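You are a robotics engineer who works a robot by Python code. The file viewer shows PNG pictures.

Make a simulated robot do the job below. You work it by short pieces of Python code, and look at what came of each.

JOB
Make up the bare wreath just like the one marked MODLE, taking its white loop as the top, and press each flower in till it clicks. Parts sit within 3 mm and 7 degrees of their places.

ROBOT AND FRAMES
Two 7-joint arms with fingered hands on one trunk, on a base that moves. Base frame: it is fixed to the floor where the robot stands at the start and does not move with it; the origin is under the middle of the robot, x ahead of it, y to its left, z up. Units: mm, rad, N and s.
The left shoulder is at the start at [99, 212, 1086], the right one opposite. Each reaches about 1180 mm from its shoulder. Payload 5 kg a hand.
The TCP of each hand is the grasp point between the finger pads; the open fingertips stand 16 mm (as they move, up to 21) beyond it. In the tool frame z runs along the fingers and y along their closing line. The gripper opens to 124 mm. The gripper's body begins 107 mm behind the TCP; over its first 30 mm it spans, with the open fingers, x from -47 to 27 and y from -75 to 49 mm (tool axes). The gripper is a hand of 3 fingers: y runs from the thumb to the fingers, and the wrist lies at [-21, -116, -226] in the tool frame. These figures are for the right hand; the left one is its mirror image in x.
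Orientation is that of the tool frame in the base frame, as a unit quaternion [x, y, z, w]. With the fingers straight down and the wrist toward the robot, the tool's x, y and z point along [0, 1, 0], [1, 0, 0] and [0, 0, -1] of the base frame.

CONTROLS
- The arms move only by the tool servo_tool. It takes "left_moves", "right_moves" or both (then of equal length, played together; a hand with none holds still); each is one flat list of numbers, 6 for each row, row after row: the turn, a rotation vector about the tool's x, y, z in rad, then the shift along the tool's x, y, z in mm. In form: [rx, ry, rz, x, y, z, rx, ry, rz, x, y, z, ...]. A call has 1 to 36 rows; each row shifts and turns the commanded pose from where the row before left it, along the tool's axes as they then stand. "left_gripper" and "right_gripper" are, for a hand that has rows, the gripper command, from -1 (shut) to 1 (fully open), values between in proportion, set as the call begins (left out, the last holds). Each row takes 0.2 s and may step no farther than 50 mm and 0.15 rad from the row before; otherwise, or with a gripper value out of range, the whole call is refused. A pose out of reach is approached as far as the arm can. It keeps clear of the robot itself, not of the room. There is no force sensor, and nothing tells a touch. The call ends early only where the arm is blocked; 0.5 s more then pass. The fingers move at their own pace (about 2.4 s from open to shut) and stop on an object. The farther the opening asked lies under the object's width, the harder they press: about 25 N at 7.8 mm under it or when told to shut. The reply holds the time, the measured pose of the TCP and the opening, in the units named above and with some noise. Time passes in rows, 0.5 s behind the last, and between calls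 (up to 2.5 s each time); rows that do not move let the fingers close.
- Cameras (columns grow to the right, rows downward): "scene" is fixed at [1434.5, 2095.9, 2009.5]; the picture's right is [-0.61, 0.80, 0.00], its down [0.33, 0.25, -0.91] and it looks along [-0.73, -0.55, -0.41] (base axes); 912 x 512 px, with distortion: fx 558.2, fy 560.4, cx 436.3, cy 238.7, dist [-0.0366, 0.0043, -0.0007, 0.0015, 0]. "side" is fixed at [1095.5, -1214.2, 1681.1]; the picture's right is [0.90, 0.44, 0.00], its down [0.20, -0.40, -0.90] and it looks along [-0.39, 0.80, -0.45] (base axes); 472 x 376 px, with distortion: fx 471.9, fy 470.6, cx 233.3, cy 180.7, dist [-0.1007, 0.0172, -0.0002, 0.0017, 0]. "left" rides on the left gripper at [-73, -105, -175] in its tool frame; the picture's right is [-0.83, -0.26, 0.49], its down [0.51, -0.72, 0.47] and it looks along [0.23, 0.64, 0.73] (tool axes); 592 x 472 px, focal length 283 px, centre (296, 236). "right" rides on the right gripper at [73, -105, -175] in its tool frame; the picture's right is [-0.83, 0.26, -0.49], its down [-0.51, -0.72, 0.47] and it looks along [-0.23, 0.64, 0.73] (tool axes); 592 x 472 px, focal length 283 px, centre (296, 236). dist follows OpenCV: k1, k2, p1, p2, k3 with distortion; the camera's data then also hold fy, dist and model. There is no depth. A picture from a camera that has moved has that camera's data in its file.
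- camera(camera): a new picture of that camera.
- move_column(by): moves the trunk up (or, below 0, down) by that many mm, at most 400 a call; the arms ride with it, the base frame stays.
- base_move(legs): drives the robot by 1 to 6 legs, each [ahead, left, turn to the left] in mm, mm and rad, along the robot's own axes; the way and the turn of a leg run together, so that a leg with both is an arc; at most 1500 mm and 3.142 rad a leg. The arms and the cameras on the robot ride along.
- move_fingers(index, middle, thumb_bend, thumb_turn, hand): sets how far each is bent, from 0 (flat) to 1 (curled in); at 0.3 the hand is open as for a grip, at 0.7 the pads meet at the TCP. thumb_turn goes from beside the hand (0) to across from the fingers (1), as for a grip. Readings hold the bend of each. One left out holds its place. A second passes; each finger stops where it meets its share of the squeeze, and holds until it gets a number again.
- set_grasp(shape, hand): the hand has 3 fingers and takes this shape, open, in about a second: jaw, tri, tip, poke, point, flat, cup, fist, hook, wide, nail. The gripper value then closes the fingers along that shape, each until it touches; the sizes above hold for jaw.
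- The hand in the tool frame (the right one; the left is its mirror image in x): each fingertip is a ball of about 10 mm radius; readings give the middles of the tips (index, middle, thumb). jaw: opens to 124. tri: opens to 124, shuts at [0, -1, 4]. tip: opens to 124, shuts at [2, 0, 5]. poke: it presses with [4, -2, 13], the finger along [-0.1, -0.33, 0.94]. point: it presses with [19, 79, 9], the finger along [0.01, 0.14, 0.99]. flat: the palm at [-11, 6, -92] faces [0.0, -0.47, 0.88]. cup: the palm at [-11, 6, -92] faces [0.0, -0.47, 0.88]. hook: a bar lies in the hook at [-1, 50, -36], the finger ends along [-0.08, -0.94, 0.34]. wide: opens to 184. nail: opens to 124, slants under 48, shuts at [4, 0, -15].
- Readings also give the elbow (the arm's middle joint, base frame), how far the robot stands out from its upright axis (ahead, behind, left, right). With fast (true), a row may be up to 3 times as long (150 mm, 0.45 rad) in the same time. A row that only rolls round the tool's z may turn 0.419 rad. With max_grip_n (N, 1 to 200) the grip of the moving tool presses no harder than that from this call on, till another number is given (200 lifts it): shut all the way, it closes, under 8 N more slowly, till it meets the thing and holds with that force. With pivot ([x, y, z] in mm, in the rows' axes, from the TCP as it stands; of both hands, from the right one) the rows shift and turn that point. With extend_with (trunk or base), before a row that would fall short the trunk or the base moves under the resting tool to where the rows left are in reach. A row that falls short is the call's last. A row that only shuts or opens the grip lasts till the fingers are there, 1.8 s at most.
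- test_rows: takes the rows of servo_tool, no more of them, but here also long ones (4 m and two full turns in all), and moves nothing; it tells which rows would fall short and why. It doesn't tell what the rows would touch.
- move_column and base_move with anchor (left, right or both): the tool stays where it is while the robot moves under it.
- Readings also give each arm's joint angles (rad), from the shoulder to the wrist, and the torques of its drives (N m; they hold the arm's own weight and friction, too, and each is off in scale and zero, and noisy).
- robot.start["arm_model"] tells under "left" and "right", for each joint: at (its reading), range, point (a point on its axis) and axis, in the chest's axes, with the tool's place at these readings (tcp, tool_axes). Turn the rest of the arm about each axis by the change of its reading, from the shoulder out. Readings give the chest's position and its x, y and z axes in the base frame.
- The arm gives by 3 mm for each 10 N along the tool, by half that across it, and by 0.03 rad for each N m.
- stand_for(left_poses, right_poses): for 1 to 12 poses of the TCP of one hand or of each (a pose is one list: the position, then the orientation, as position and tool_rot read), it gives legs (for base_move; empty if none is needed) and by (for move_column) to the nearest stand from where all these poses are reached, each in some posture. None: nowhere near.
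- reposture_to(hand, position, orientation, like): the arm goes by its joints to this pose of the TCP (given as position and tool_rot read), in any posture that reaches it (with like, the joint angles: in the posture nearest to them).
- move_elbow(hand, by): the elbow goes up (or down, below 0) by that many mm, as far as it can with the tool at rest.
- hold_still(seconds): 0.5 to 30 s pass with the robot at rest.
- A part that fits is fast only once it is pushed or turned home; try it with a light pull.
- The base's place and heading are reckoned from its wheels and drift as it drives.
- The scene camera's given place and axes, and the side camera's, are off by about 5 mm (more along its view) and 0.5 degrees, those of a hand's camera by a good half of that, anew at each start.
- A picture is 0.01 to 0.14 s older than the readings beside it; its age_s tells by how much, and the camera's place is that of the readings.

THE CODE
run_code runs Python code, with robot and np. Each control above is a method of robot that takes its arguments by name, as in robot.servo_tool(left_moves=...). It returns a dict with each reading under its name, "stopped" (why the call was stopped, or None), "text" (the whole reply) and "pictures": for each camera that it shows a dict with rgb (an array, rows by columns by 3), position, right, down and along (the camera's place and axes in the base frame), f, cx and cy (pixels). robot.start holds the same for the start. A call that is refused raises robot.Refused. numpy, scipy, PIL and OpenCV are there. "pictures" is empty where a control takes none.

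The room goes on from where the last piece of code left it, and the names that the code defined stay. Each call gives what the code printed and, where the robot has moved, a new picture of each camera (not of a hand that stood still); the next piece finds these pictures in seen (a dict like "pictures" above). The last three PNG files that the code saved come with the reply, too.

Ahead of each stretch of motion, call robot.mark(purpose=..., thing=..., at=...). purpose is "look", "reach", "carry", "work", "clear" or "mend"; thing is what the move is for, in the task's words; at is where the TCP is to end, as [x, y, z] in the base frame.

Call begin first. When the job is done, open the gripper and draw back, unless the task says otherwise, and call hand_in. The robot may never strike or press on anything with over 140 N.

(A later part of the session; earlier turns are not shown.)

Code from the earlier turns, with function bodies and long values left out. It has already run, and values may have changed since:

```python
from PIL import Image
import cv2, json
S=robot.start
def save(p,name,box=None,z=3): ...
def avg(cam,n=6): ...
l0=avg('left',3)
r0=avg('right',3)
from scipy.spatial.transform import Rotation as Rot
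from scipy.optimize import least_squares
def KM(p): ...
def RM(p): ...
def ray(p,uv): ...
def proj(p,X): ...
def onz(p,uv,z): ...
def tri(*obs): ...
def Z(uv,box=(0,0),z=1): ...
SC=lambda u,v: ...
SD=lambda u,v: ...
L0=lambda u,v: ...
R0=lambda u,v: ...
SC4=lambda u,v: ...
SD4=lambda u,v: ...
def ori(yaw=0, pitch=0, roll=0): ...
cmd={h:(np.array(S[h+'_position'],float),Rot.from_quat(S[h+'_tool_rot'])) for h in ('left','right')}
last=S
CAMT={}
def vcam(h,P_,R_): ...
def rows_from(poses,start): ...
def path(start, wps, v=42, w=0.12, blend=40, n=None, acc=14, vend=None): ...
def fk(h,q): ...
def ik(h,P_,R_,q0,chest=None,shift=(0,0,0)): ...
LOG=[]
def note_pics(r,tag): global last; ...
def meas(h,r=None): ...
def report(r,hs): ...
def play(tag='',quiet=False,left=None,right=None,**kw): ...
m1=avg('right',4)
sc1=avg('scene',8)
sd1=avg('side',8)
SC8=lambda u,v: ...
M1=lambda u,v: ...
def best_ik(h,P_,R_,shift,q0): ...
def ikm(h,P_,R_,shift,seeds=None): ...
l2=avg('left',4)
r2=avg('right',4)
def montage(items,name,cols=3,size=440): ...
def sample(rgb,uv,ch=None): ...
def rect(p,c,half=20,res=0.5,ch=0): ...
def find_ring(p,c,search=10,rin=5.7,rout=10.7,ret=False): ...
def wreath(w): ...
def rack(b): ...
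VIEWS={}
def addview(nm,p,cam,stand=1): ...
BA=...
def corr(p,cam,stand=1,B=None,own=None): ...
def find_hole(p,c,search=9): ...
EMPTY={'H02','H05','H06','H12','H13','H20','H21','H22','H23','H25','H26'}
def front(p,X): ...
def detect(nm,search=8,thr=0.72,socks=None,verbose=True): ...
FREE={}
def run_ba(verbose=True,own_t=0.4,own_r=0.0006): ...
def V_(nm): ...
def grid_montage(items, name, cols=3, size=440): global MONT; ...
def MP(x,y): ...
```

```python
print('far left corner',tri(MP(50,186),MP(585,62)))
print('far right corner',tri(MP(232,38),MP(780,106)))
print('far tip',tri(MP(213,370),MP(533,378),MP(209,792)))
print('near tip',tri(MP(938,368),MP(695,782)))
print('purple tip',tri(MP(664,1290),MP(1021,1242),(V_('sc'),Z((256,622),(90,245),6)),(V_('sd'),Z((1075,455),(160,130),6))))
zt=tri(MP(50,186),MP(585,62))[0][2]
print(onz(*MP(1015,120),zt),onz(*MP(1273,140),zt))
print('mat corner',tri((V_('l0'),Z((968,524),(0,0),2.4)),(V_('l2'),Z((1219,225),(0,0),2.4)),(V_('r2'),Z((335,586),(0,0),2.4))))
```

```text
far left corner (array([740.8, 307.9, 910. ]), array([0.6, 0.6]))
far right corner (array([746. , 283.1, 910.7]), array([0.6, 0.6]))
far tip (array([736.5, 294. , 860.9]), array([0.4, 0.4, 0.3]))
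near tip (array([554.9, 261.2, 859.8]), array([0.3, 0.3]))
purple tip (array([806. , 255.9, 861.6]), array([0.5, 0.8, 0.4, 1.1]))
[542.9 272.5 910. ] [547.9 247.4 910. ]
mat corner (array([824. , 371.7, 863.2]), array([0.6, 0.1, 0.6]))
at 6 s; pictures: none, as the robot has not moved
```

```python
CAMT={'left':(np.array([-73.3,-105.2,-175.2]),CAMT['left'][1]),'right':(np.array([73.1,-105.2,-175.4]),CAMT['right'][1])}
W=wreath(BA['w']); print({k:v.round(1).tolist() for k,v in W.items()})
for P_,R_ in [(np.array([565,865,890.]),ori(-80)),(np.array([530,870,900.]),ori(-70,10)),(np.array([520,850,900.]),ori(-65,12))]:
    c=vcam('left',P_,R_); print(c['position'],{k:proj(c,W[k]).round().tolist() for k in ['O1','O3','O4','O6','O7','O8','O9','O10','O11','O12']},proj(c,W['O3']+[0,0,70]),proj(c,W['O1']+[0,0,70]),proj(c,W['O6']+[0,0,70]))
    q,e,pts=ik('left',P_,R_,np.array(last['left_joint angles'])); print(np.round(q,2).tolist(),round(e,2),pts[3],pts[5])
    print(robot.test_rows(left_moves=rows_from(path(cmd['left'],[(P_,R_)]),cmd['left']))['text'])
G=np.array([644.4,277.7,0])-22*np.array([np.cos(np.radians(10.2)),np.sin(np.radians(10.2)),0]);G[2]=917
wp=[(G+[-60,0,130],ori(70)),(G+[0,0,60],ori(100.2)),(G,ori(100.2))]
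pp=path(cmd['right'],wp);print(len(pp))
print(robot.test_rows(right_moves=rows_from(pp,cmd['right']))['text'])
q=np.array(last['right_joint angles'])
for P_,R_ in pp:
    q,e,pts=ik('right',P_,R_,q); print(P_,np.round(q,2).tolist(),round(e,1),pts[3],pts[5])
```

```text
{'O1': [729.5, 519.9, 891.0], 'O2': [696.0, 444.0, 891.0], 'O3': [629.1, 395.1, 891.0], 'O4': [546.7, 386.2, 891.0], 'O5': [470.8, 419.7, 891.0], 'O6': [421.9, 486.6, 891.0], 'O7': [412.9, 569.0, 891.0], 'O8': [446.4, 644.9, 891.0], 'O9': [513.4, 693.8, 891.0], 'O10': [595.8, 702.7, 891.0], 'O11': [671.6, 669.3, 891.0], 'O12': [720.6, 602.3, 891.0], 'I1': [665.8, 554.7, 891.0], 'I2': [627.4, 467.6, 891.0], 'I3': [581.1, 452.9, 891.0], 'I4': [532.8, 457.4, 891.0], 'I5': [476.6, 534.2, 891.0], 'I6': [515.0, 621.3, 891.0], 'I7': [561.3, 636.0, 891.0], 'I8': [609.7, 631.5, 891.0]}
[ 474.5  955.9 1065.2] {'O1': [186.0, 134.0], 'O3': [235.0, 66.0], 'O4': [272.0, 36.0], 'O6': [353.0, 8.0], 'O7': [376.0, 25.0], 'O8': [366.0, 70.0], 'O9': [318.0, 128.0], 'O10': [254.0, 170.0], 'O11': [205.0, 179.0], 'O12': [184.0, 163.0]} [206.6  26.4] [149.4  98.9] [332.8 -54.9]
[1.39, 0.96, -0.11, 1.34, 1.6, -1.97, -1.21] 0.01 [182.1 897.2 911.4] [ 565.9  982.7 1115.6]
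every row is in reach
left fingertips at the last pose, as now bent (base frame): [[569.0, 792.0, 886.0], [593.0, 797.0, 885.0], [553.0, 935.0, 888.0]]
[ 415.3  970.9 1054.3] {'O1': [232.0, 148.0], 'O3': [285.0, 92.0], 'O4': [321.0, 68.0], 'O6': [393.0, 48.0], 'O7': [406.0, 67.0], 'O8': [384.0, 108.0], 'O9': [330.0, 157.0], 'O10': [270.0, 187.0], 'O11': [233.0, 190.0], 'O12': [222.0, 174.0]} [263.9  58.2] [204.7 116.7] [375.6  -5.6]
[1.19, 0.91, 0.21, 1.44, 1.64, -1.95, -1.05] 0.01 [147.8 890.1 863.9] [ 497.7 1021.3 1102. ]
every row is in reach
left fingertips at the last pose, as now bent (base frame): [[546.0, 799.0, 908.0], [569.0, 808.0, 907.0], [506.0, 935.0, 885.0]]
[ 394.7  945.3 1049.5] {'O1': [244.0, 150.0], 'O3': [301.0, 95.0], 'O4': [340.0, 71.0], 'O6': [413.0, 54.0], 'O7': [424.0, 76.0], 'O8': [395.0, 122.0], 'O9': [334.0, 171.0], 'O10': [273.0, 197.0], 'O11': [239.0, 196.0], 'O12': [231.0, 177.0]} [280.8  59.8] [217.6 118.7] [396.3  -2.6]
[1.11, 0.87, 0.32, 1.55, 1.62, -1.91, -0.94] 0.01 [135.9 878.3 836.4] [ 471.7 1004.2 1096.6]
every row is in reach
left fingertips at the last pose, as now bent (base frame): [[542.0, 781.0, 910.0], [565.0, 792.0, 909.0], [491.0, 912.0, 883.0]]
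21
every row is in reach
right fingertips at the last pose, as now bent (base frame): [[602.0, 342.0, 913.0], [626.0, 348.0, 912.0], [636.0, 203.0, 915.0]]
[ 425.2  255.4 1128.6] [2.73, 0.58, -1.47, 2.49, 1.08, -1.99, 1.89] 5.9 [ 330.1 -149.9 1301.5] [ 215.7  276.9 1269.3]
[ 432.5  256.4 1124.3] [2.68, 0.62, -1.44, 2.49, 1.05, -1.93, 1.79] 4.8 [ 330.3 -166.6 1281.6] [ 225.2  263.7 1269.8]
[ 443.3  257.8 1117.8] [2.65, 0.69, -1.43, 2.49, 1.03, -1.8, 1.66] 0.8 [ 321.4 -192.1 1262.4] [ 239.2  243.3 1268.7]
[ 454.2  259.3 1111.4] [2.62, 0.74, -1.42, 2.47, 1.03, -1.68, 1.53] 0.0 [ 312.3 -212.9 1245.7] [ 258.1  226.1 1270.1]
[ 465.1  260.7 1104.9] [2.59, 0.79, -1.42, 2.44, 1.05, -1.56, 1.4] 0.0 [ 304.1 -229.7 1230.3] [ 279.9  210.7 1272.2]
[ 475.9  262.2 1098.5] [2.56, 0.82, -1.41, 2.4, 1.08, -1.44, 1.26] 0.0 [ 297.4 -242.5 1216.6] [ 303.8  196.8 1274.1]
[ 486.8  263.6 1092.1] [2.53, 0.85, -1.41, 2.36, 1.14, -1.34, 1.11] 0.0 [ 292.9 -251.4 1204.7] [ 329.5  184.5 1275.8]
[ 497.6  265.1 1085.6] [2.5, 0.86, -1.4, 2.3, 1.21, -1.25, 0.95] 0.0 [ 291.3 -256.3 1194.6] [ 357.   174.1 1277.1]
[ 508.5  266.5 1079.2] [2.48, 0.86, -1.4, 2.24, 1.3, -1.19, 0.79] 0.0 [ 292.7 -257.6 1185.9] [ 385.9  165.7 1278. ]
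[ 519.4  268.  1072.7] [2.45, 0.86, -1.39, 2.18, 1.4, -1.14, 0.61] 0.0 [ 297.3 -255.4 1177.8] [ 416.   159.4 1278.4]
[ 530.2  269.4 1066.3] [2.42, 0.84, -1.38, 2.1, 1.51, -1.12, 0.43] 0.0 [ 304.8 -250.  1169.8] [ 447.1  155.5 1278.1]
[ 541.1  270.9 1059.8] [2.39, 0.82, -1.37, 2.03, 1.62, -1.13, 0.26] 0.0 [ 315.  -241.4 1161.8] [ 478.9  153.8 1277.1]
[ 552.   272.4 1053.4] [2.36, 0.79, -1.36, 1.95, 1.72, -1.15, 0.09] 0.0 [ 327.  -229.8 1153.9] [ 511.1  154.6 1275.2]
[ 563.4  273.4 1044.7] [2.33, 0.75, -1.34, 1.87, 1.8, -1.19, -0.07] 0.0 [ 339.  -217.4 1144.5] [ 542.   156.  1269.4]
[ 576.1  273.8 1031.5] [2.29, 0.72, -1.33, 1.8, 1.86, -1.22, -0.24] 0.0 [ 349.  -206.8 1131.8] [ 570.2  156.2 1257. ]
[ 589.3  273.8 1016. ] [2.25, 0.7, -1.32, 1.73, 1.91, -1.25, -0.4] 0.0 [ 358.3 -196.  1118.1] [ 597.1  156.3 1241.6]
[ 602.5  273.8 1000.6] [2.22, 0.66, -1.31, 1.66, 1.95, -1.29, -0.56] 0.0 [ 368.  -183.1 1105.5] [ 623.9  158.  1226.2]
[615.  273.8 983.8] [2.19, 0.63, -1.3, 1.59, 1.99, -1.34, -0.71] 0.0 [ 377.2 -169.3 1093.9] [ 649.   161.  1209.3]
[621.8 273.8 956.1] [2.16, 0.61, -1.31, 1.56, 1.99, -1.35, -0.8] 0.0 [ 380.8 -163.2 1079.2] [ 662.5  163.2 1181.6]
[622.7 273.8 930.6] [2.13, 0.62, -1.32, 1.57, 1.97, -1.33, -0.82] 0.0 [ 379.8 -164.2 1066.9] [ 664.3  163.6 1156.1]
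[622.7 273.8 917. ] [2.11, 0.62, -1.33, 1.57, 1.97, -1.31, -0.83] 0.0 [ 378.8 -165.2 1060.4] [ 664.3  163.6 1142.5]
at 6 s; pictures: scene, side
```

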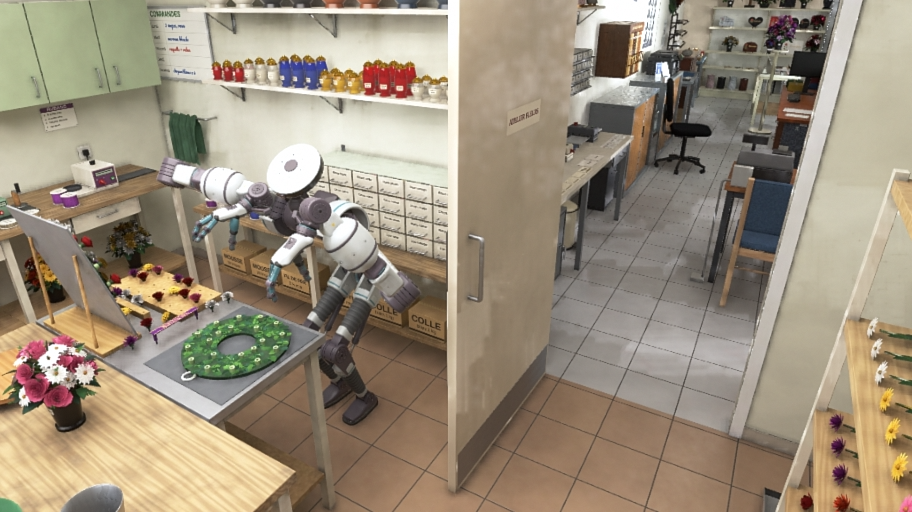

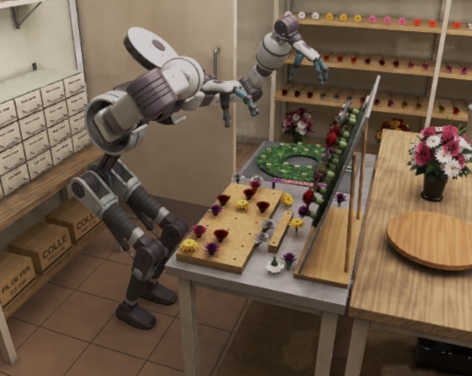

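```python
def from_cam(h,cpos,R_): return np.array(cpos,float)-R_.apply(CAMT[h][0]),R_
ims=[]
for cp,R_ in [((450,915,1050),ori(-50,15)),((450,915,1050),ori(-45,20)),((450,915,1050),ori(-50,18,-15)),((450,915,1050),ori(-50,18,15))]:
    P_,R_=from_cam('left',cp,R_);c=vcam('left',P_,R_); im=l2['rgb'].copy()
    for k in W:
        a=proj(c,W[k]);b=proj(c,W[k]+[0,0,70]); cv2.line(im,tuple(a.astype(int).tolist()),tuple(b.astype(int).tolist()),(255,0,0),1); cv2.circle(im,tuple(a.astype(int).tolist()),3,(0,0,255),-1)
    ims.append(im)
    q,e,pts=ik('left',P_,R_,np.array(last['left_joint angles'])); print(P_,np.round(q,2).tolist(),round(e,2),pts[3],pts[5])
Image.fromarray(np.vstack([np.hstack(ims[:2]),np.hstack(ims[2:])])).save('a.png')
```

```text
[600.6 849.5 908. ] [1.19, 0.89, 0.19, 1.48, 1.53, -1.66, -0.81] 0.01 [153.2 881.9 854.6] [ 507.6  993.7 1095.9]
[614.1 854.6 921.3] [1.17, 0.86, 0.26, 1.49, 1.51, -1.59, -0.77] 0.01 [155.  873.8 843.4] [ 497.7 1001.1 1093.7]
[571.2 810.2 903.5] [1.19, 0.81, 0.23, 1.45, 1.64, -1.8, -0.67] 0.01 [168.7 860.1 834.2] [ 518.8  995.6 1069.7]
[633.1 877.4 939.6] [1.17, 0.9, 0.23, 1.54, 1.45, -1.49, -0.92] 0.01 [146.1 886.1 855.8] [ 489.1  990.4 1116.3]
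at 6 s; pictures: a.png
```

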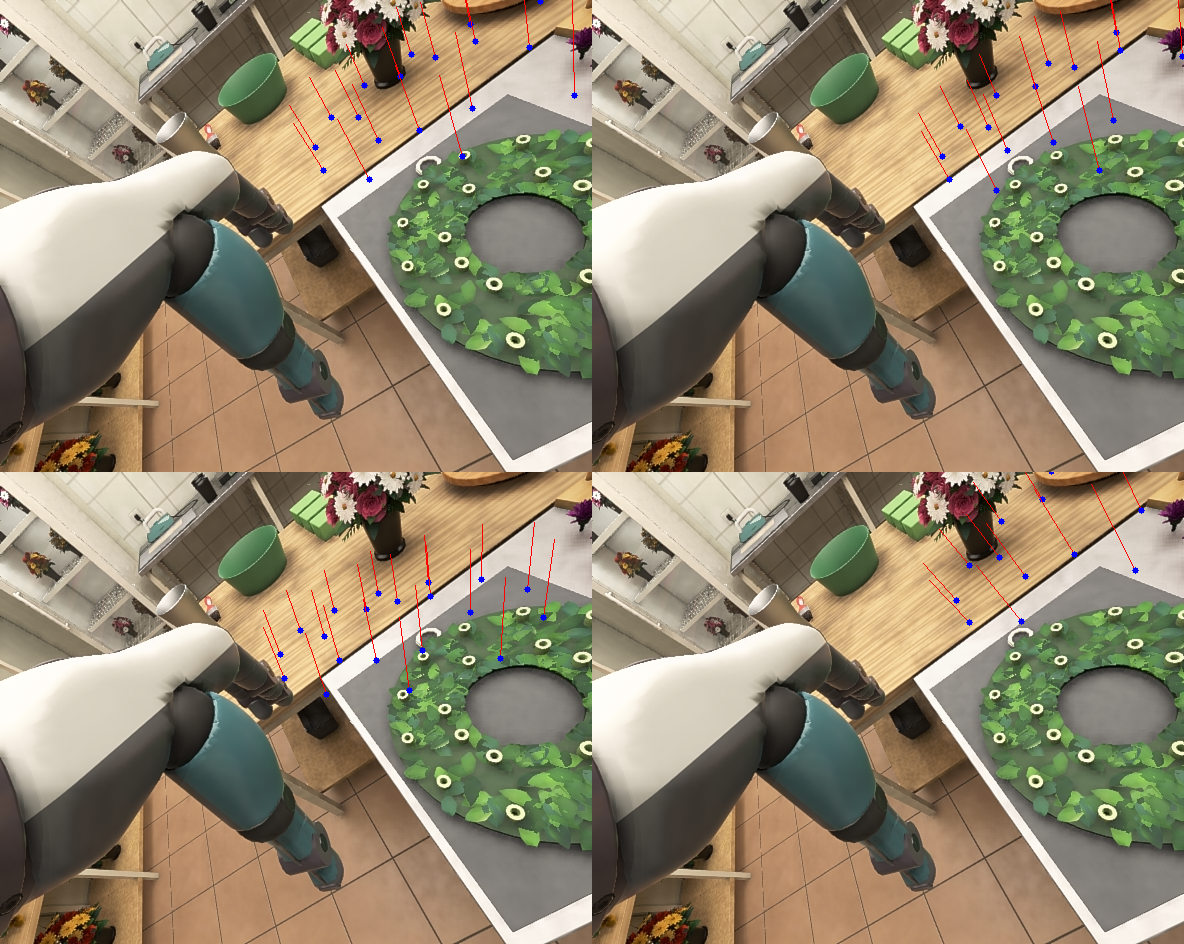

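```python
def gv(gap): return float(np.clip(gap/124*2-1,-1,1))
VP=from_cam('left',(455,935,1050),ori(-50,22,-10)); print(VP[0])
pl=path(cmd['left'],[VP],n=19)
pr=path(cmd['right'],[(G+[-60,0,130],ori(70)),(G+[0,0,50],ori(100.2))])
print(len(pl),len(pr))
robot.mark(purpose='reach',thing='SOUVENIR ribbon',at=(G+[0,0,50]).tolist())
r=play('over ribbon',left=pl,right=pr,left_gripper=gv(8),right_gripper=gv(46))
print(r['text'])
l3=avg('left',4); r3=avg('right',4)
addview('l3',l3,'left');addview('r3',r3,'right');detect('l3');detect('r3')
save(l3,'a.png',(220,0,592,260),3.8); save(r3,'b.png',None,2.4)
```

```text
[594.3 834.  917.6]
19 20
left at [593.7 832.1 918.2] err [-0.6 -1.9  0.6] rot err(base,deg) [-0.1, 0.23, -0.27] gap 7.6 t 10.1 stopped None
right at [625.2 273.8 968.3] err [ 2.5 -0.   1.3] rot err(base,deg) [0.03, -0.34, -0.1] gap 45.5 t 10.1 stopped None
time_s: 10.1
left_position: [593.7, 832.1, 918.2]
left_tool_rot: [0.925, 0.317, -0.018, 0.208]
left_finger_gap: 7.6
left_shape: jaw
left_bend: [0.67, 0.67, 0.68, 1.0]
left_fingertips: [[-7.5, 14.1, 4.9], [15.4, 14.1, 4.8], [0.5, -14.6, 4.0]]
left_joint angles: [1.194, 0.965, 0.086, 1.393, 1.812, -1.597, -0.784]
left_joint torques: [27.83, 32.98, 13.35, 7.35, 1.13, 0.86, 0.11]
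left_elbow: [141.6, 902.2, 876.3]
right_position: [625.2, 273.8, 968.3]
right_tool_rot: [-0.088, 0.996, 0.0, 0.003]
right_finger_gap: 45.5
right_shape: jaw
right_bend: [0.55, 0.55, 0.56, 1.0]
right_fingertips: [[7.9, 32.5, 4.9], [-15.0, 33.8, 4.7], [0.0, -33.4, 3.9]]
right_joint angles: [2.225, 0.618, -1.382, 1.55, 2.049, -1.319, -0.82]
right_joint torques: [48.4, -3.27, 15.93, 0.22, 1.02, 0.18, 0.65]
right_elbow: [377.2, -162.5, 1102.8]
left joints allow a turn about the tool's z of: [1.047, -4.014]
right joints allow a turn about the tool's z of: [4.014, -2.094]
trunk travel left (down, up): [-277.0, 286.0]
robot x, y, heading: [-132.0, 292.2, 0.001]
stands out: [858.0, 297.0, 807.0, 548.0]
chest position: [-47.2, 293.6, 1098.5]
chest axes: [[0.8076, 0.0022, -0.5897], [-0.0028, 1.0, 0.0], [0.5897, 0.0016, 0.8076]]
l3 ['O1', 'O5', 'O6', 'O8', 'O9', 'O10', 'O11', 'O12', 'I1', 'I2', 'I3', 'I4', 'I5', 'I6', 'I7', 'I8', 'H06']
r3 ['O4', 'O5', 'O6', 'O7', 'O8', 'O9', 'I3', 'I4', 'I5', 'I6', 'I7', 'I8', 'H26']
at 10 s; pictures: scene, right, left, side, a.png, b.png
```

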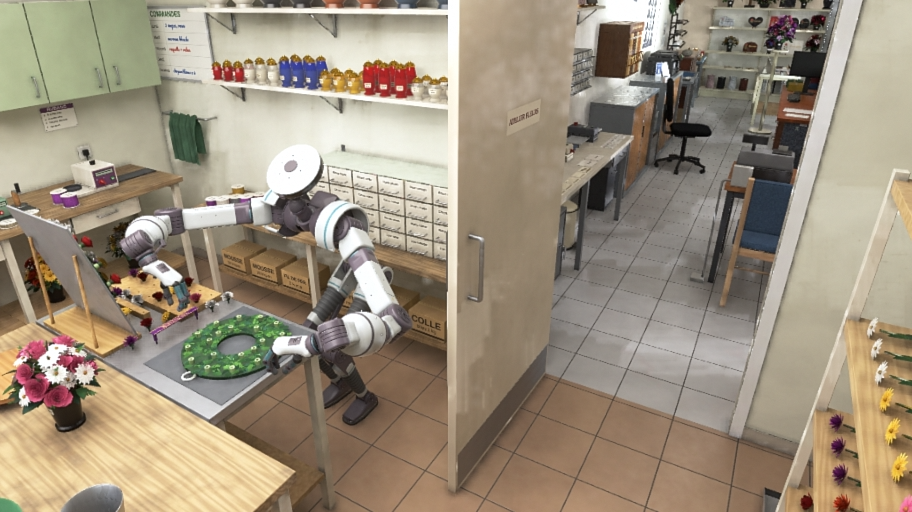

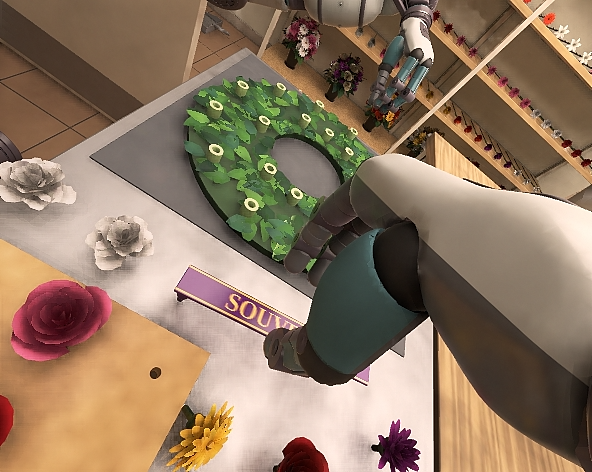

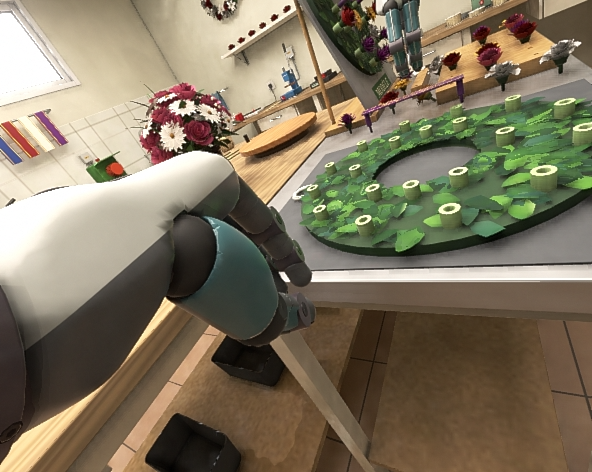

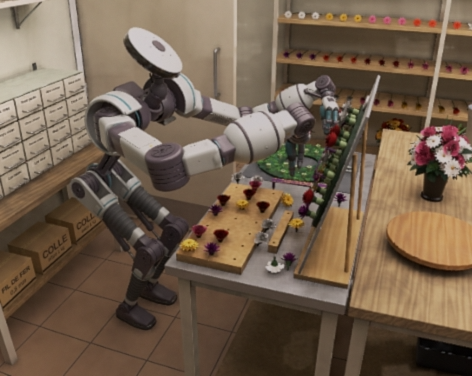

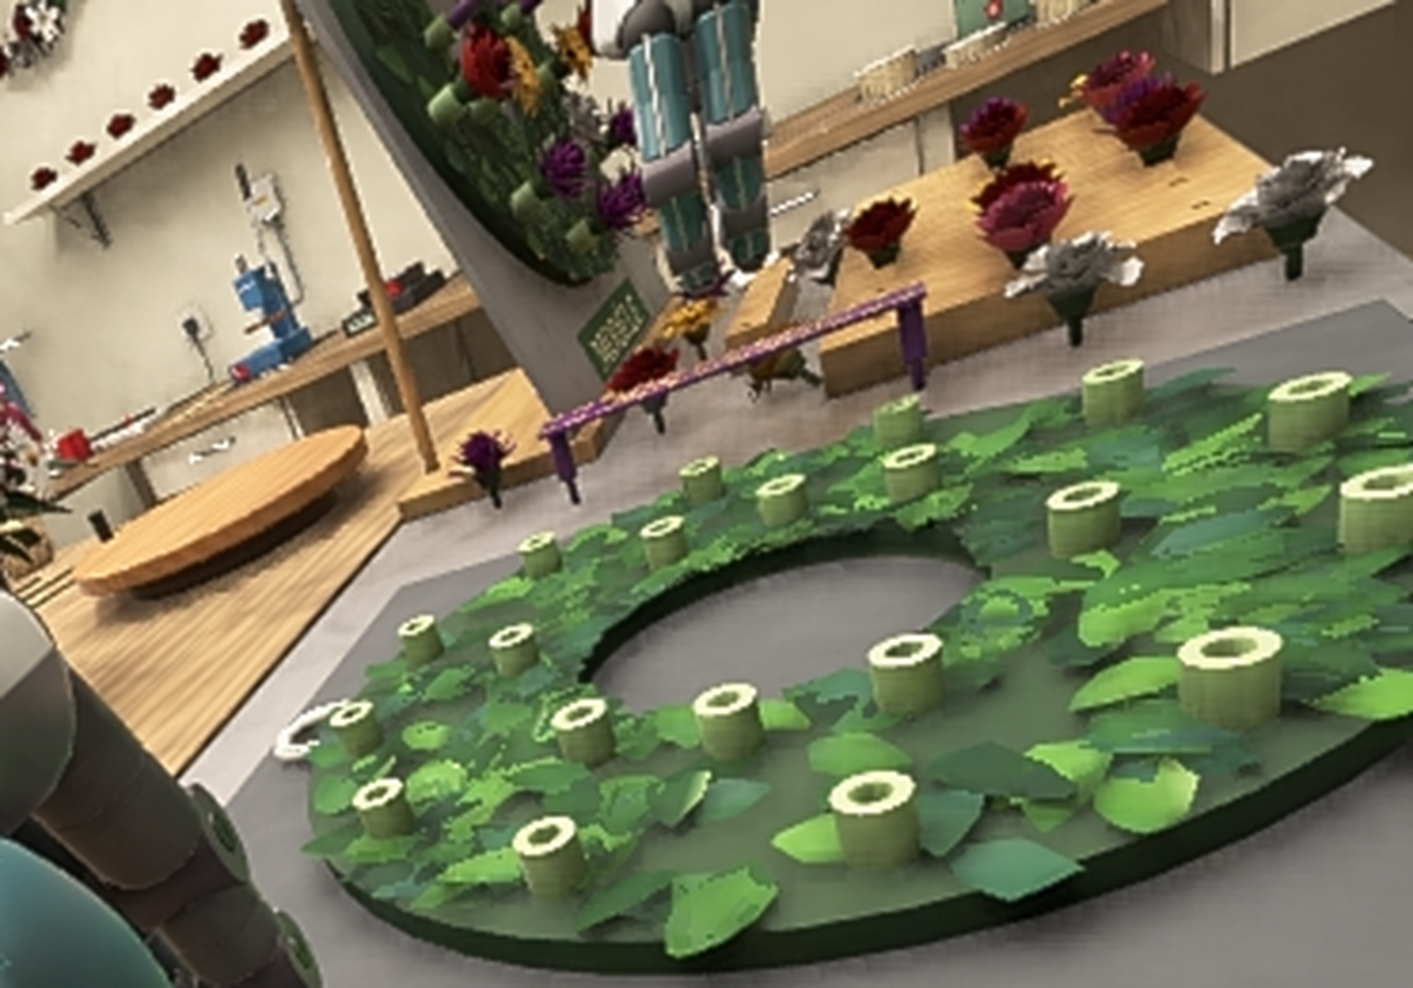

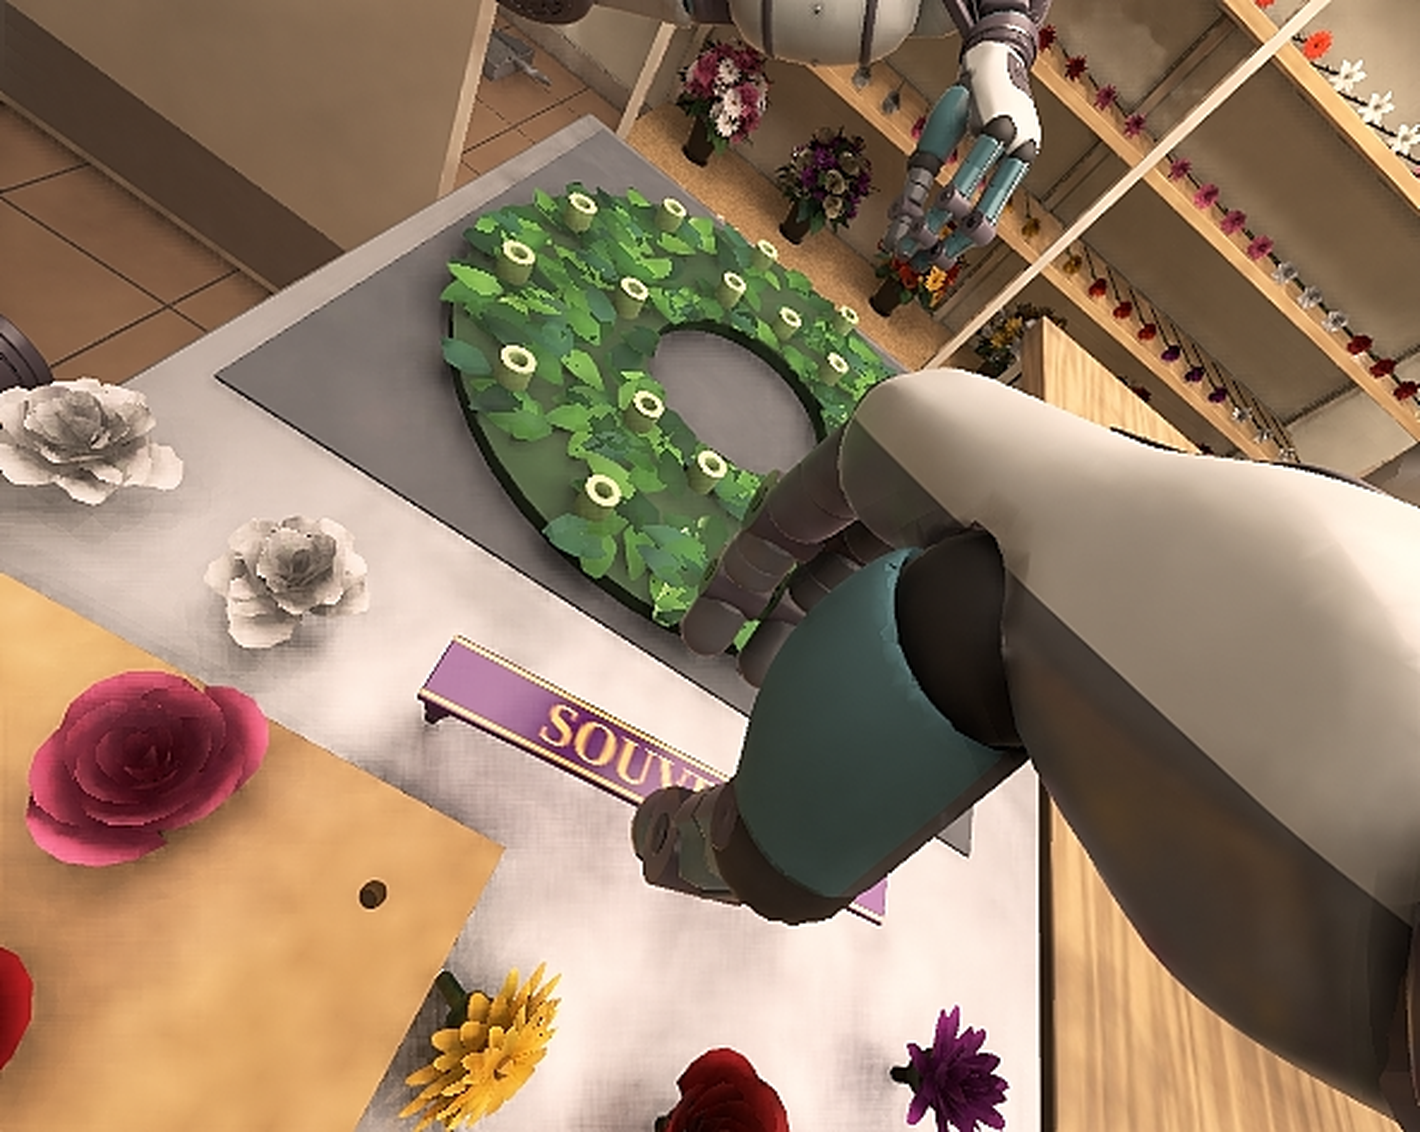

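```python
run_ba()
grid_montage([(V_('r3'),(184,280),22),(V_('r3'),(362,377),14),(V_('l3'),(368,120),16),(V_('l3'),(459,88),16),(V_('l3'),(503,76),22),(V_('l3'),(560,56),26)],'a.png')
```

```text
l0 11 rms px 0.05 worst O10 0.14 (array([-0.5, -0.2,  0. ]), [0.01, -0.03, 0.01])
r0 4 rms px 0.11 worst H23 0.16 (array([-0.3, -0. , -0.1]), [0.0, -0.02, 0.0])
m1 3 rms px 0.18 worst H20 0.25 (array([0.4, 0.4, 0.1]), [-0.01, 0.01, -0.02])
l2 12 rms px 0.05 worst I8 0.11 (array([ 0.5, -0.1, -0.2]), [0.01, 0.04, -0.0])
r2 14 rms px 0.09 worst O4 0.21 (array([-0.1, -0.1,  0.2]), [-0.01, 0.01, 0.02])
sc 24 rms px 0.12 worst H13 0.35 
sd 16 rms px 0.11 worst O8 0.29 
l3 17 rms px 0.08 worst O6 0.30 (array([0. , 0.4, 0.1]), [-0.02, -0.01, -0.01])
r3 13 rms px 0.09 worst O5 0.21 (array([ 0.1, -0.2, -0. ]), [0.01, -0.0, 0.01])
wreath [570.2 544.8 892.7   0.1 159.8  94.9  91.8] 6.35 sd [0.4 0.5 0.9]
rack [532.6 -17.7 888.2   0.1  70.1  70. ] 6.36 sd [0.7 0.7 0.9]
left [ 0.3  0.9 -2.3] [0.05, -0.0, 0.05] sd [1.  0.8 1. ]
right [ 3.2 -2.3  4.1] [0.12, -0.13, 0.12] sd [0.7 0.9 0.7]
scene [ 7.6 -0.6 -2.3] [-0.08, -0.21, 0.32] sd [3.1 3.2 4.6]
side [ 1.8 -3.2  8.4] [-0.05, 0.38, -0.18] sd [3.3 3.2 4.9]
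drift [-1.6  6.8] 0.1
at 10 s; pictures: a.png
```

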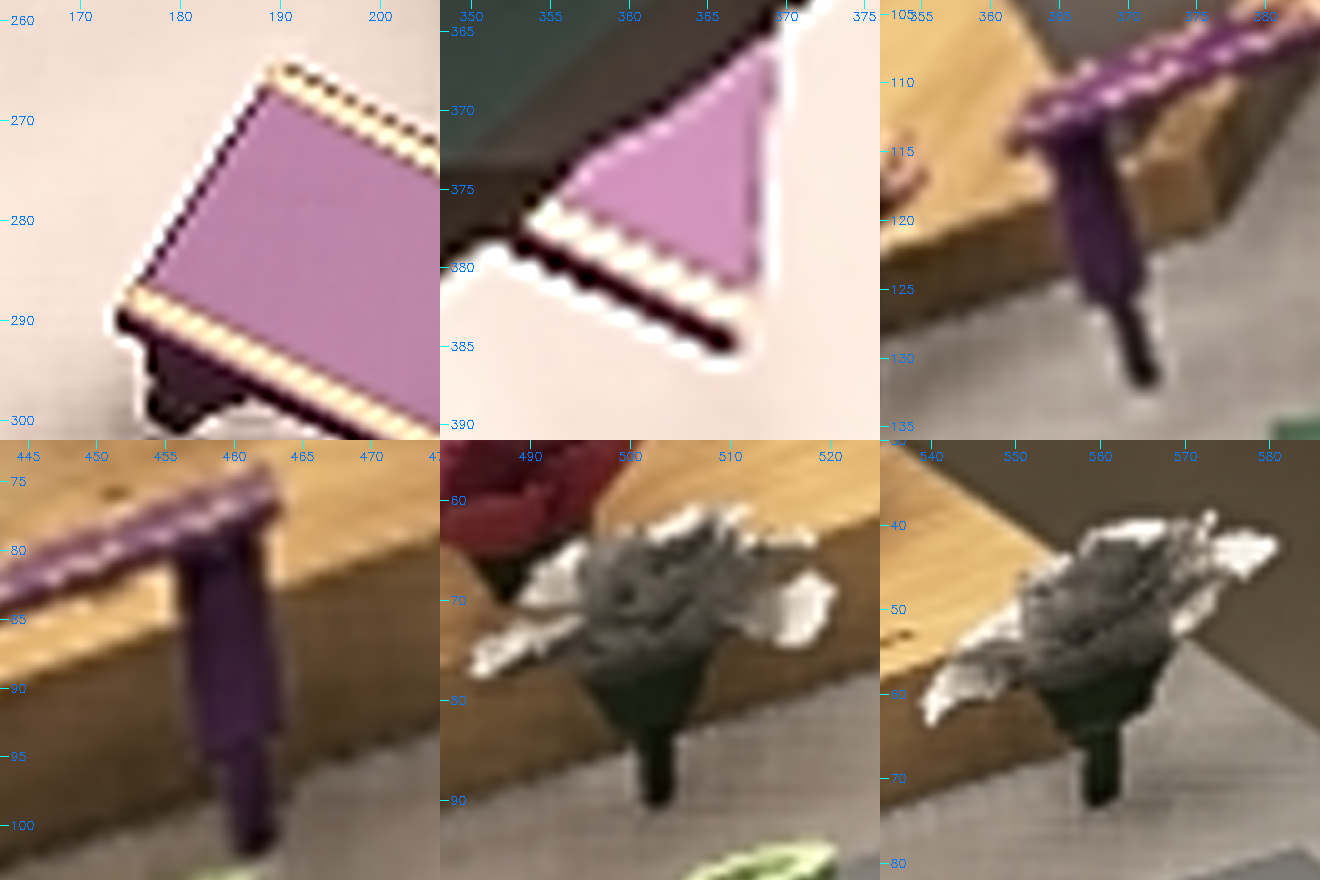

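```python
cRN=tri(MP(116,308),(V_('r2'),(191.6,353.2)));cLN=tri(MP(284,58),(V_('r2'),(172.8,351.7)));cRF=tri(MP(752,326),(V_('l0'),(476.9,206.8)),(V_('r2'),(186.6,263.6)));cLF=tri((V_('l0'),(463.6,217.5)),(V_('r2'),(172.5,260.5)))
print(cRN,cLN,cRF,cLF,sep='\n')
print('far tip',tri(MP(1145,385),(V_('l0'),(475.5,230.9)),(V_('r2'),(168.8,283.5))))
print('near tip',tri(MP(252,850),(V_('r2'),(168.2,370.8))))
print('shoulder near',onz(*MP(240,750),875))
def tcp_from_cam(p,h):
    # nominal tool pose from a picture's camera data
    R_=Rot.from_matrix(RM(p).T@CAMT[h][1]); return np.array(p['position'])-R_.apply(CAMT[h][0]),R_
def circ(p,X,r_,n=24):
    o=p['position'];d=(X-o)/np.linalg.norm(X-o);a=np.cross(d,[0,0,1.]);a/=np.linalg.norm(a);b=np.cross(d,a);t=np.linspace(0,2*np.pi,n)
    return proj(p,X+r_*(np.cos(t)[:,None]*a+np.sin(t)[:,None]*b))
Pt,Rt=tcp_from_cam(r3,'right');print(Pt,meas('right')[0],cmd['right'][0])
tips=Pt+Rt.apply(last['right_fingertips'])
grid_montage([(V_('r3'),(300,285),45,*[circ(V_('r3'),t,10) for t in tips]),(V_('l3'),(408,58),26,*[circ(V_('l3'),t,10) for t in tips])],'a.png',cols=2,size=660)
```

```text
(array([549.3, 248.9, 910.5]), array([0.5, 0.5]))
(array([545.1, 274.2, 909.9]), array([0.1, 0.1]))
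(array([745.1, 284.5, 912.2]), array([0.4, 0.7, 0.8]))
(array([740.2, 309.2, 911.4]), array([0.4, 0.4]))
far tip (array([736.1, 295.1, 861.8]), array([0.7, 0.2, 0.8]))
near tip (array([555.1, 261.6, 861.5]), array([0.3, 0.3]))
shoulder near [555.6 258.  875. ]
[624.4 273.3 967.4] [625.2 273.8 968.3] [622.7 273.8 967. ]
at 10 s; pictures: a.png
```

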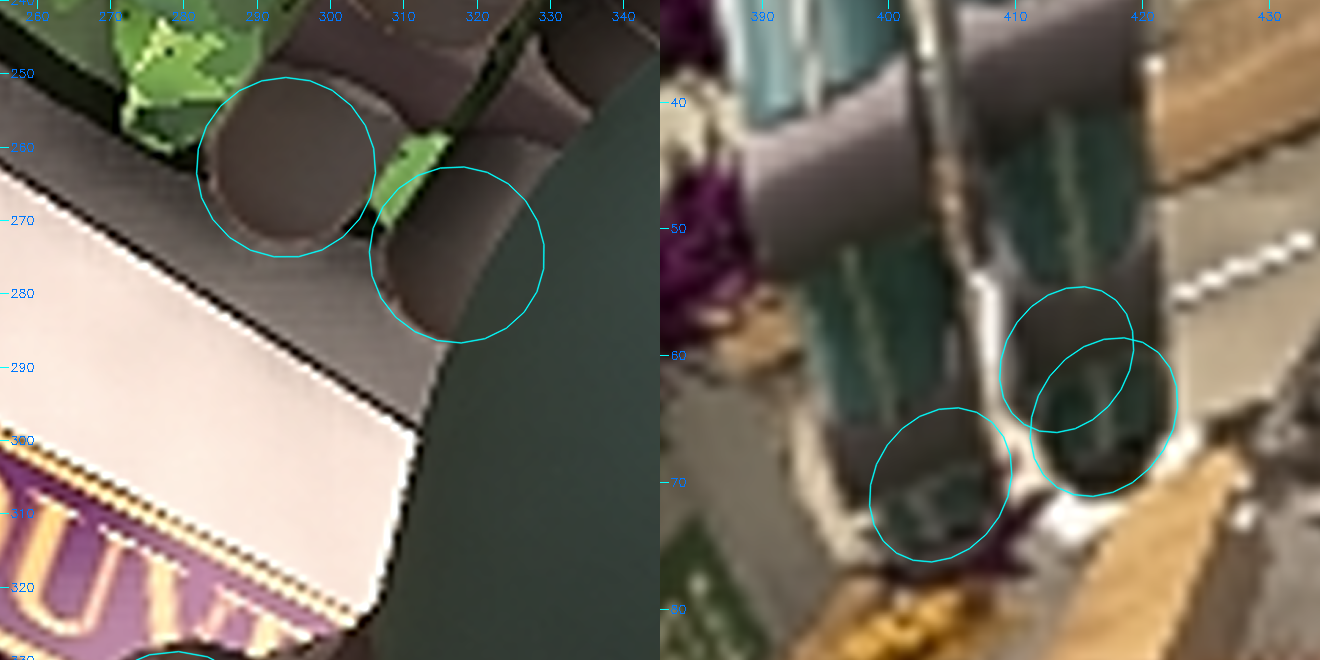

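```python
OFF={'right':[np.zeros(3),Rot.identity()],'left':[np.zeros(3),Rot.identity()]}
def actual(h,r=None):
    r=r or last; P_,R_=meas(h,r)
    p=r.get('pictures',{}).get(h) or robot.camera(camera=h)['pictures'][h]
    P2,R2=tcp_from_cam(p,h)
    return (P_+P2)/2,R_*Rot.from_rotvec(0.6*(R_.inv()*R2).as_rotvec())
def upd_off(h,a=1.0):
    P_,R_=actual(h); o=P_-cmd[h][0]; ro=(R_*cmd[h][1].inv()).as_rotvec()
    OFF[h]=[OFF[h][0]*(1-a)+a*o,Rot.from_rotvec(OFF[h][1].as_rotvec()*(1-a)+a*ro)]
    print(' off',h,OFF[h][0],np.degrees(OFF[h][1].as_rotvec()).round(2).tolist())
def T(P_,R_,h='right'): return np.array(P_,float)-OFF[h][0],OFF[h][1].inv()*R_
def grip(val,h='right',tag='grip',n=1,**kw):
    kw[h+'_gripper']=val; kw[h]=[cmd[h]]*n
    r=play(tag,**kw); print('  tips',r[h+'_fingertips']); return r
upd_off('right')
Gp=np.array([623.2,275.3,913.2])
robot.mark(purpose='reach',thing='SOUVENIR ribbon',at=Gp.tolist())
r=play('down',right=path(cmd['right'],[T(Gp,ori(100.3))],v=25,acc=10))
A=actual('right'); print(A[0])
r4=avg('right',2);l4=avg('left',2)
if np.linalg.norm((A[0]-Gp)[1:])<1.6:
    r=grip(-1,max_grip_n=20)
    print(actual('right')[0])
    r5=avg('right',3);l5=avg('left',3)
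    montage([(r4,(270,290),110),(r5,(270,290),110),(l4,(415,100),65),(l5,(415,100),65)],'a.png',cols=2,size=660)
```

```text
off right [ 2.  -0.3  0.9] [-0.09, -0.3, -0.08]
right at [620.7 274.6 910.9] err [-0.5 -1.  -1.4] rot err(base,deg) [0.12, -0.05, 0.17] gap 45.5 t 11.3 stopped None
[620.8 274.1 911.5]
at 11 s; pictures: scene, right, side
```

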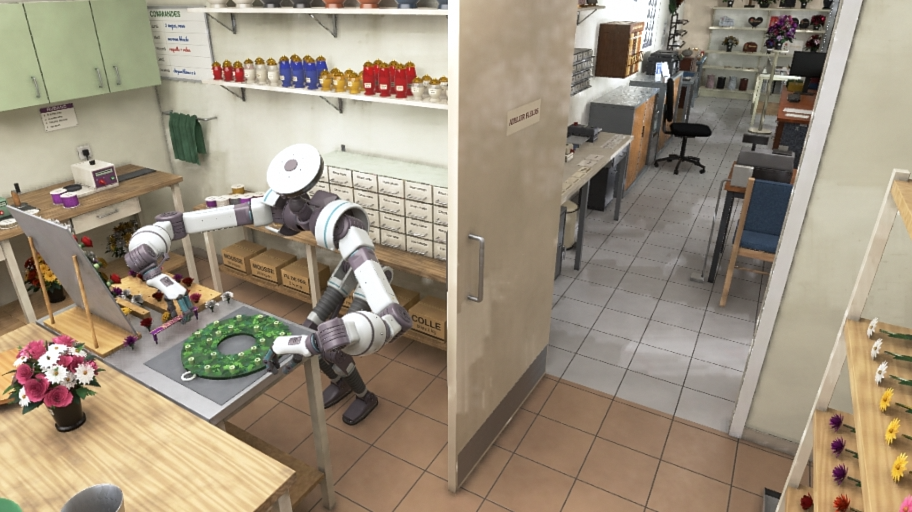

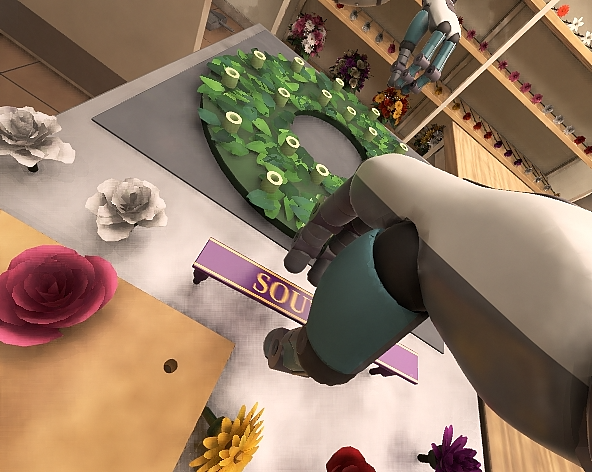

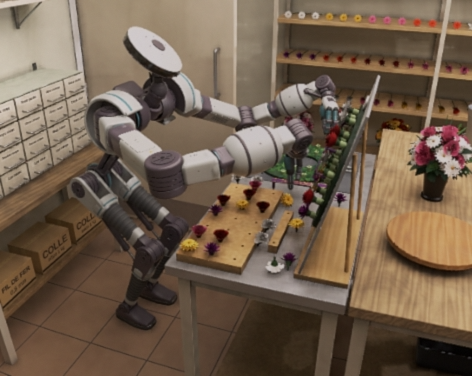

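```python
r=grip(-1,max_grip_n=20)
print(actual('right')[0], r['right_joint torques'])
r5=avg('right',3);l5=avg('left',3)
montage([(r4,(290,290),130),(r5,(290,290),130),(l4,(415,100),65),(l5,(415,100),65)],'a.png',cols=2,size=660)
```

```text
right at [620.9 274.8 911.4] err [-0.3 -0.8 -0.9] rot err(base,deg) [0.12, -0.05, 0.17] gap 22.1 t 12.9 stopped None
  tips [[7.6, 19.7, 4.7], [-16.4, 20.7, 4.1], [0.6, -22.2, 3.2]]
[621.  274.3 912. ] [49.02, -2.73, 16.93, 0.48, 0.97, 0.22, 0.46]
at 13 s; pictures: scene, right, side, a.png
```

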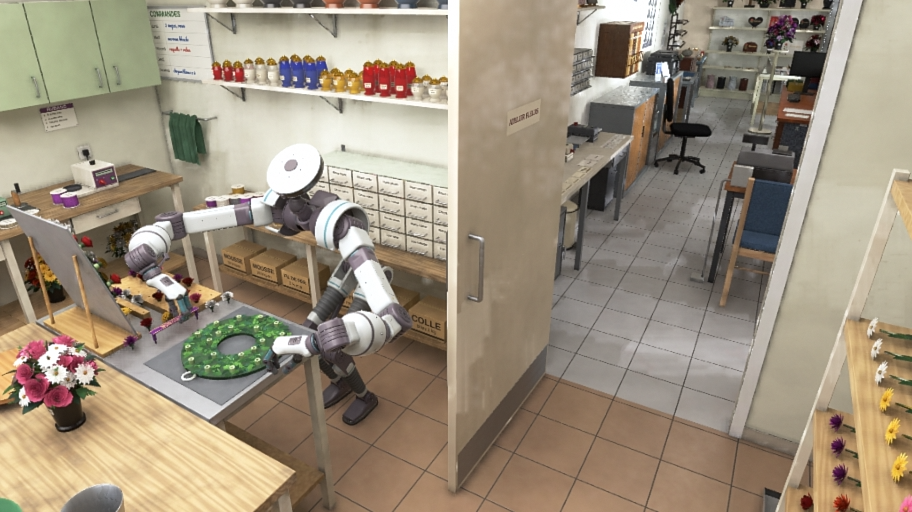

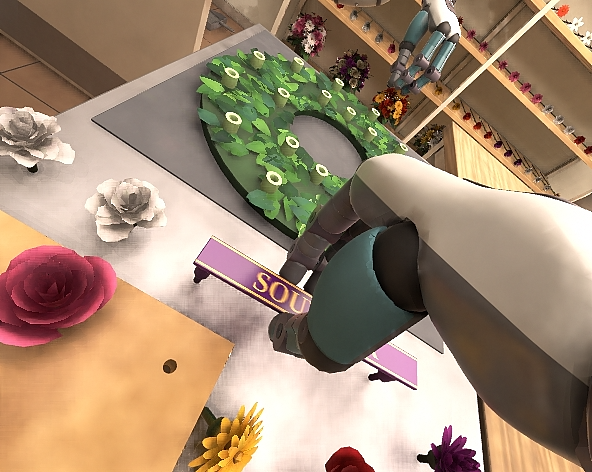

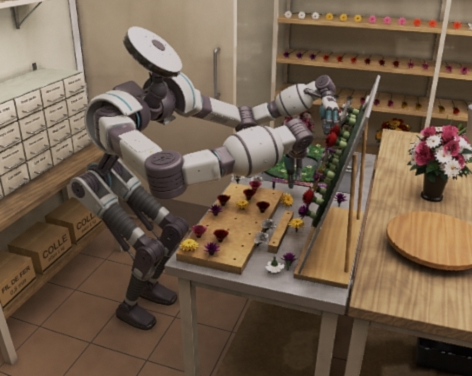

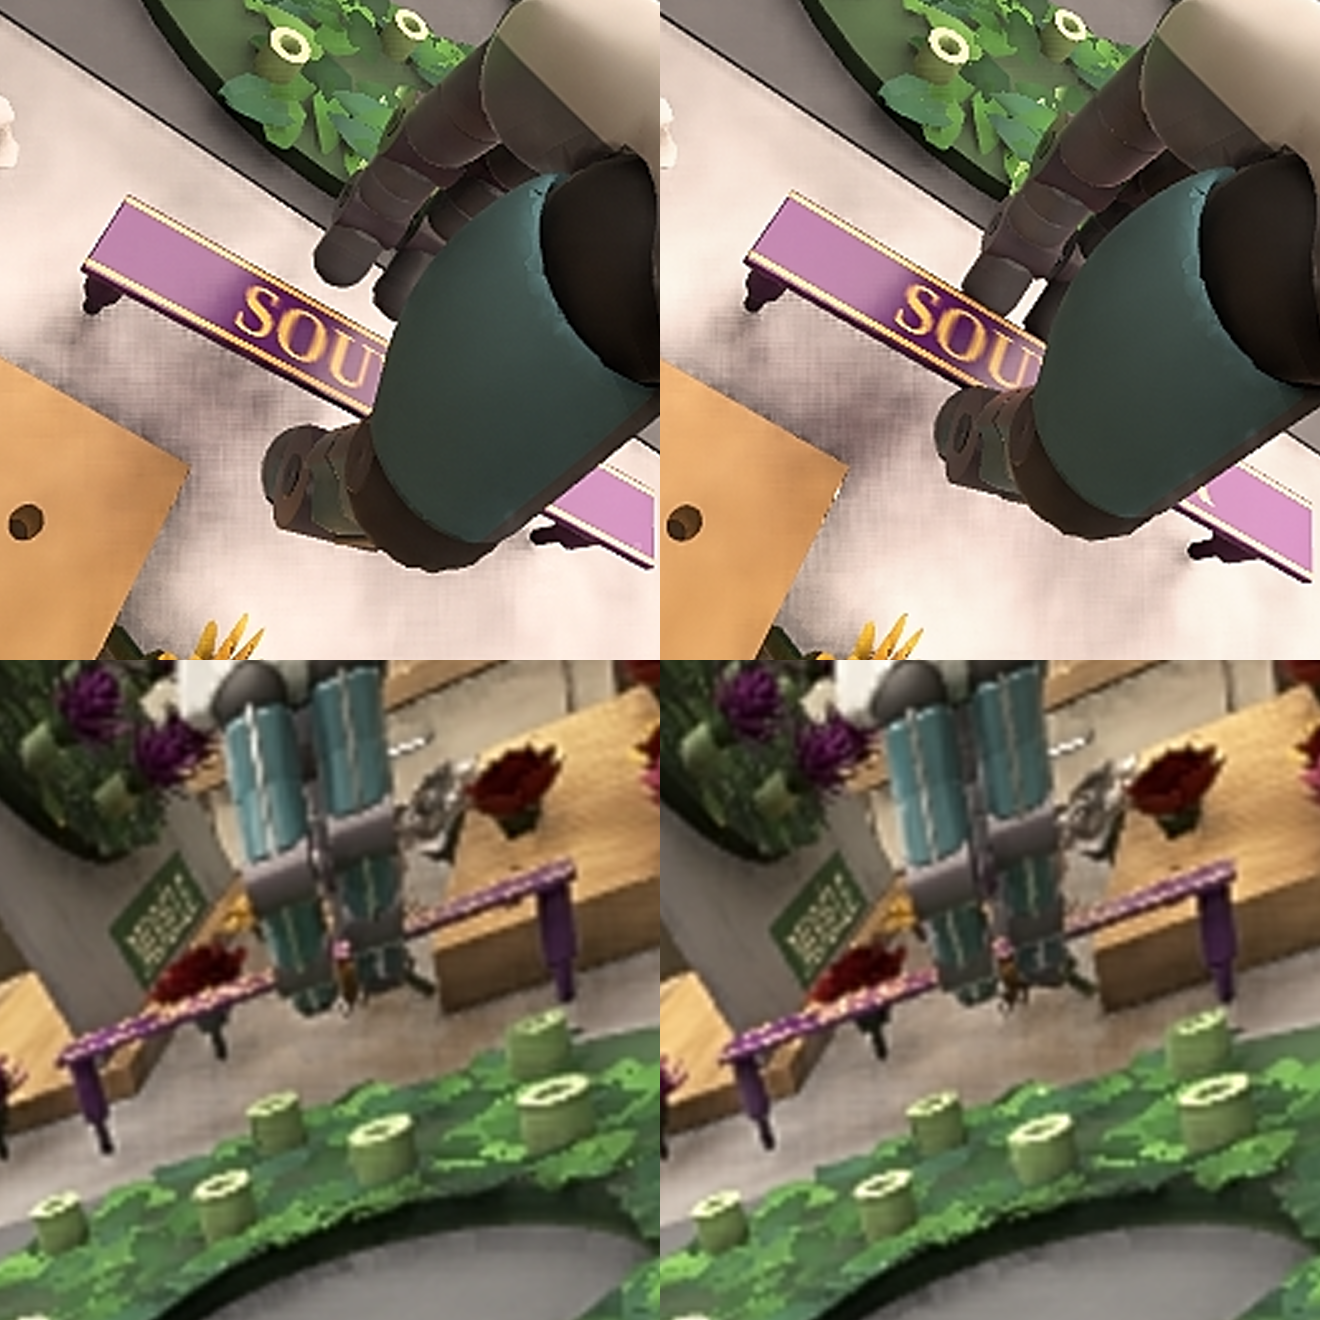

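```python
OFF['right']=[np.array([0.6,-0.6,0.]),Rot.identity()]
W=wreath(BA['w']); wy=np.degrees(BA['w'][3])
H=np.array([567.5,568.7,951.5])
c0=cmd['right']
wp=[(c0[0]+[0,0,70],c0[1]),(np.array([600,400,1000.]),ori(65)),T(H+[0,0,40],ori(wy+1.5)),T(H,ori(wy+1.5))]
pr=path(c0,wp,blend=35,acc=12,vend=8);print(len(pr))
print(robot.test_rows(right_moves=rows_from(pr,c0))['text'])
robot.mark(purpose='carry',thing='SOUVENIR ribbon',at=H.tolist())
r=play('ribbon hover',right=pr)
print(r['right_joint angles'],r['right_elbow'],r['right_joint torques'],r['chest position'])
r6=avg('right',4);l6=avg('left',4);print(actual('right')[0],l6['position'],l3['position'])
addview('r6',r6,'right');detect('r6')
save(l6,'a.png',(290,20,592,240),4.6); save(r6,'b.png',None,2.4)
```

```text
20
every row is in reach
right fingertips at the last pose, as now bent (base frame): [[587.0, 580.0, 947.0], [590.0, 556.0, 947.0], [546.0, 566.0, 949.0]]
right at [567.3 568.7 950.5] err [ 0.4 -0.6 -1. ] rot err(base,deg) [0.27, -0.39, 0.02] gap 21.0 t 17.4 stopped None
[2.543, 0.051, -1.742, 1.684, 1.236, -1.347, 1.58] [423.1, 96.1, 1242.4] [44.73, 1.12, 16.33, -8.03, -0.58, -0.49, 0.55] [-47.7, 294.4, 1100.0]
[566.7 568.9 950.1] [ 456.1  934.2 1051. ] [ 456.5  934.3 1050.7]
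r6 ['O4', 'O8', 'O9', 'O10', 'O11', 'O12', 'I3', 'I4', 'I6', 'I7']
at 17 s; pictures: scene, right, side, a.png, b.png
```

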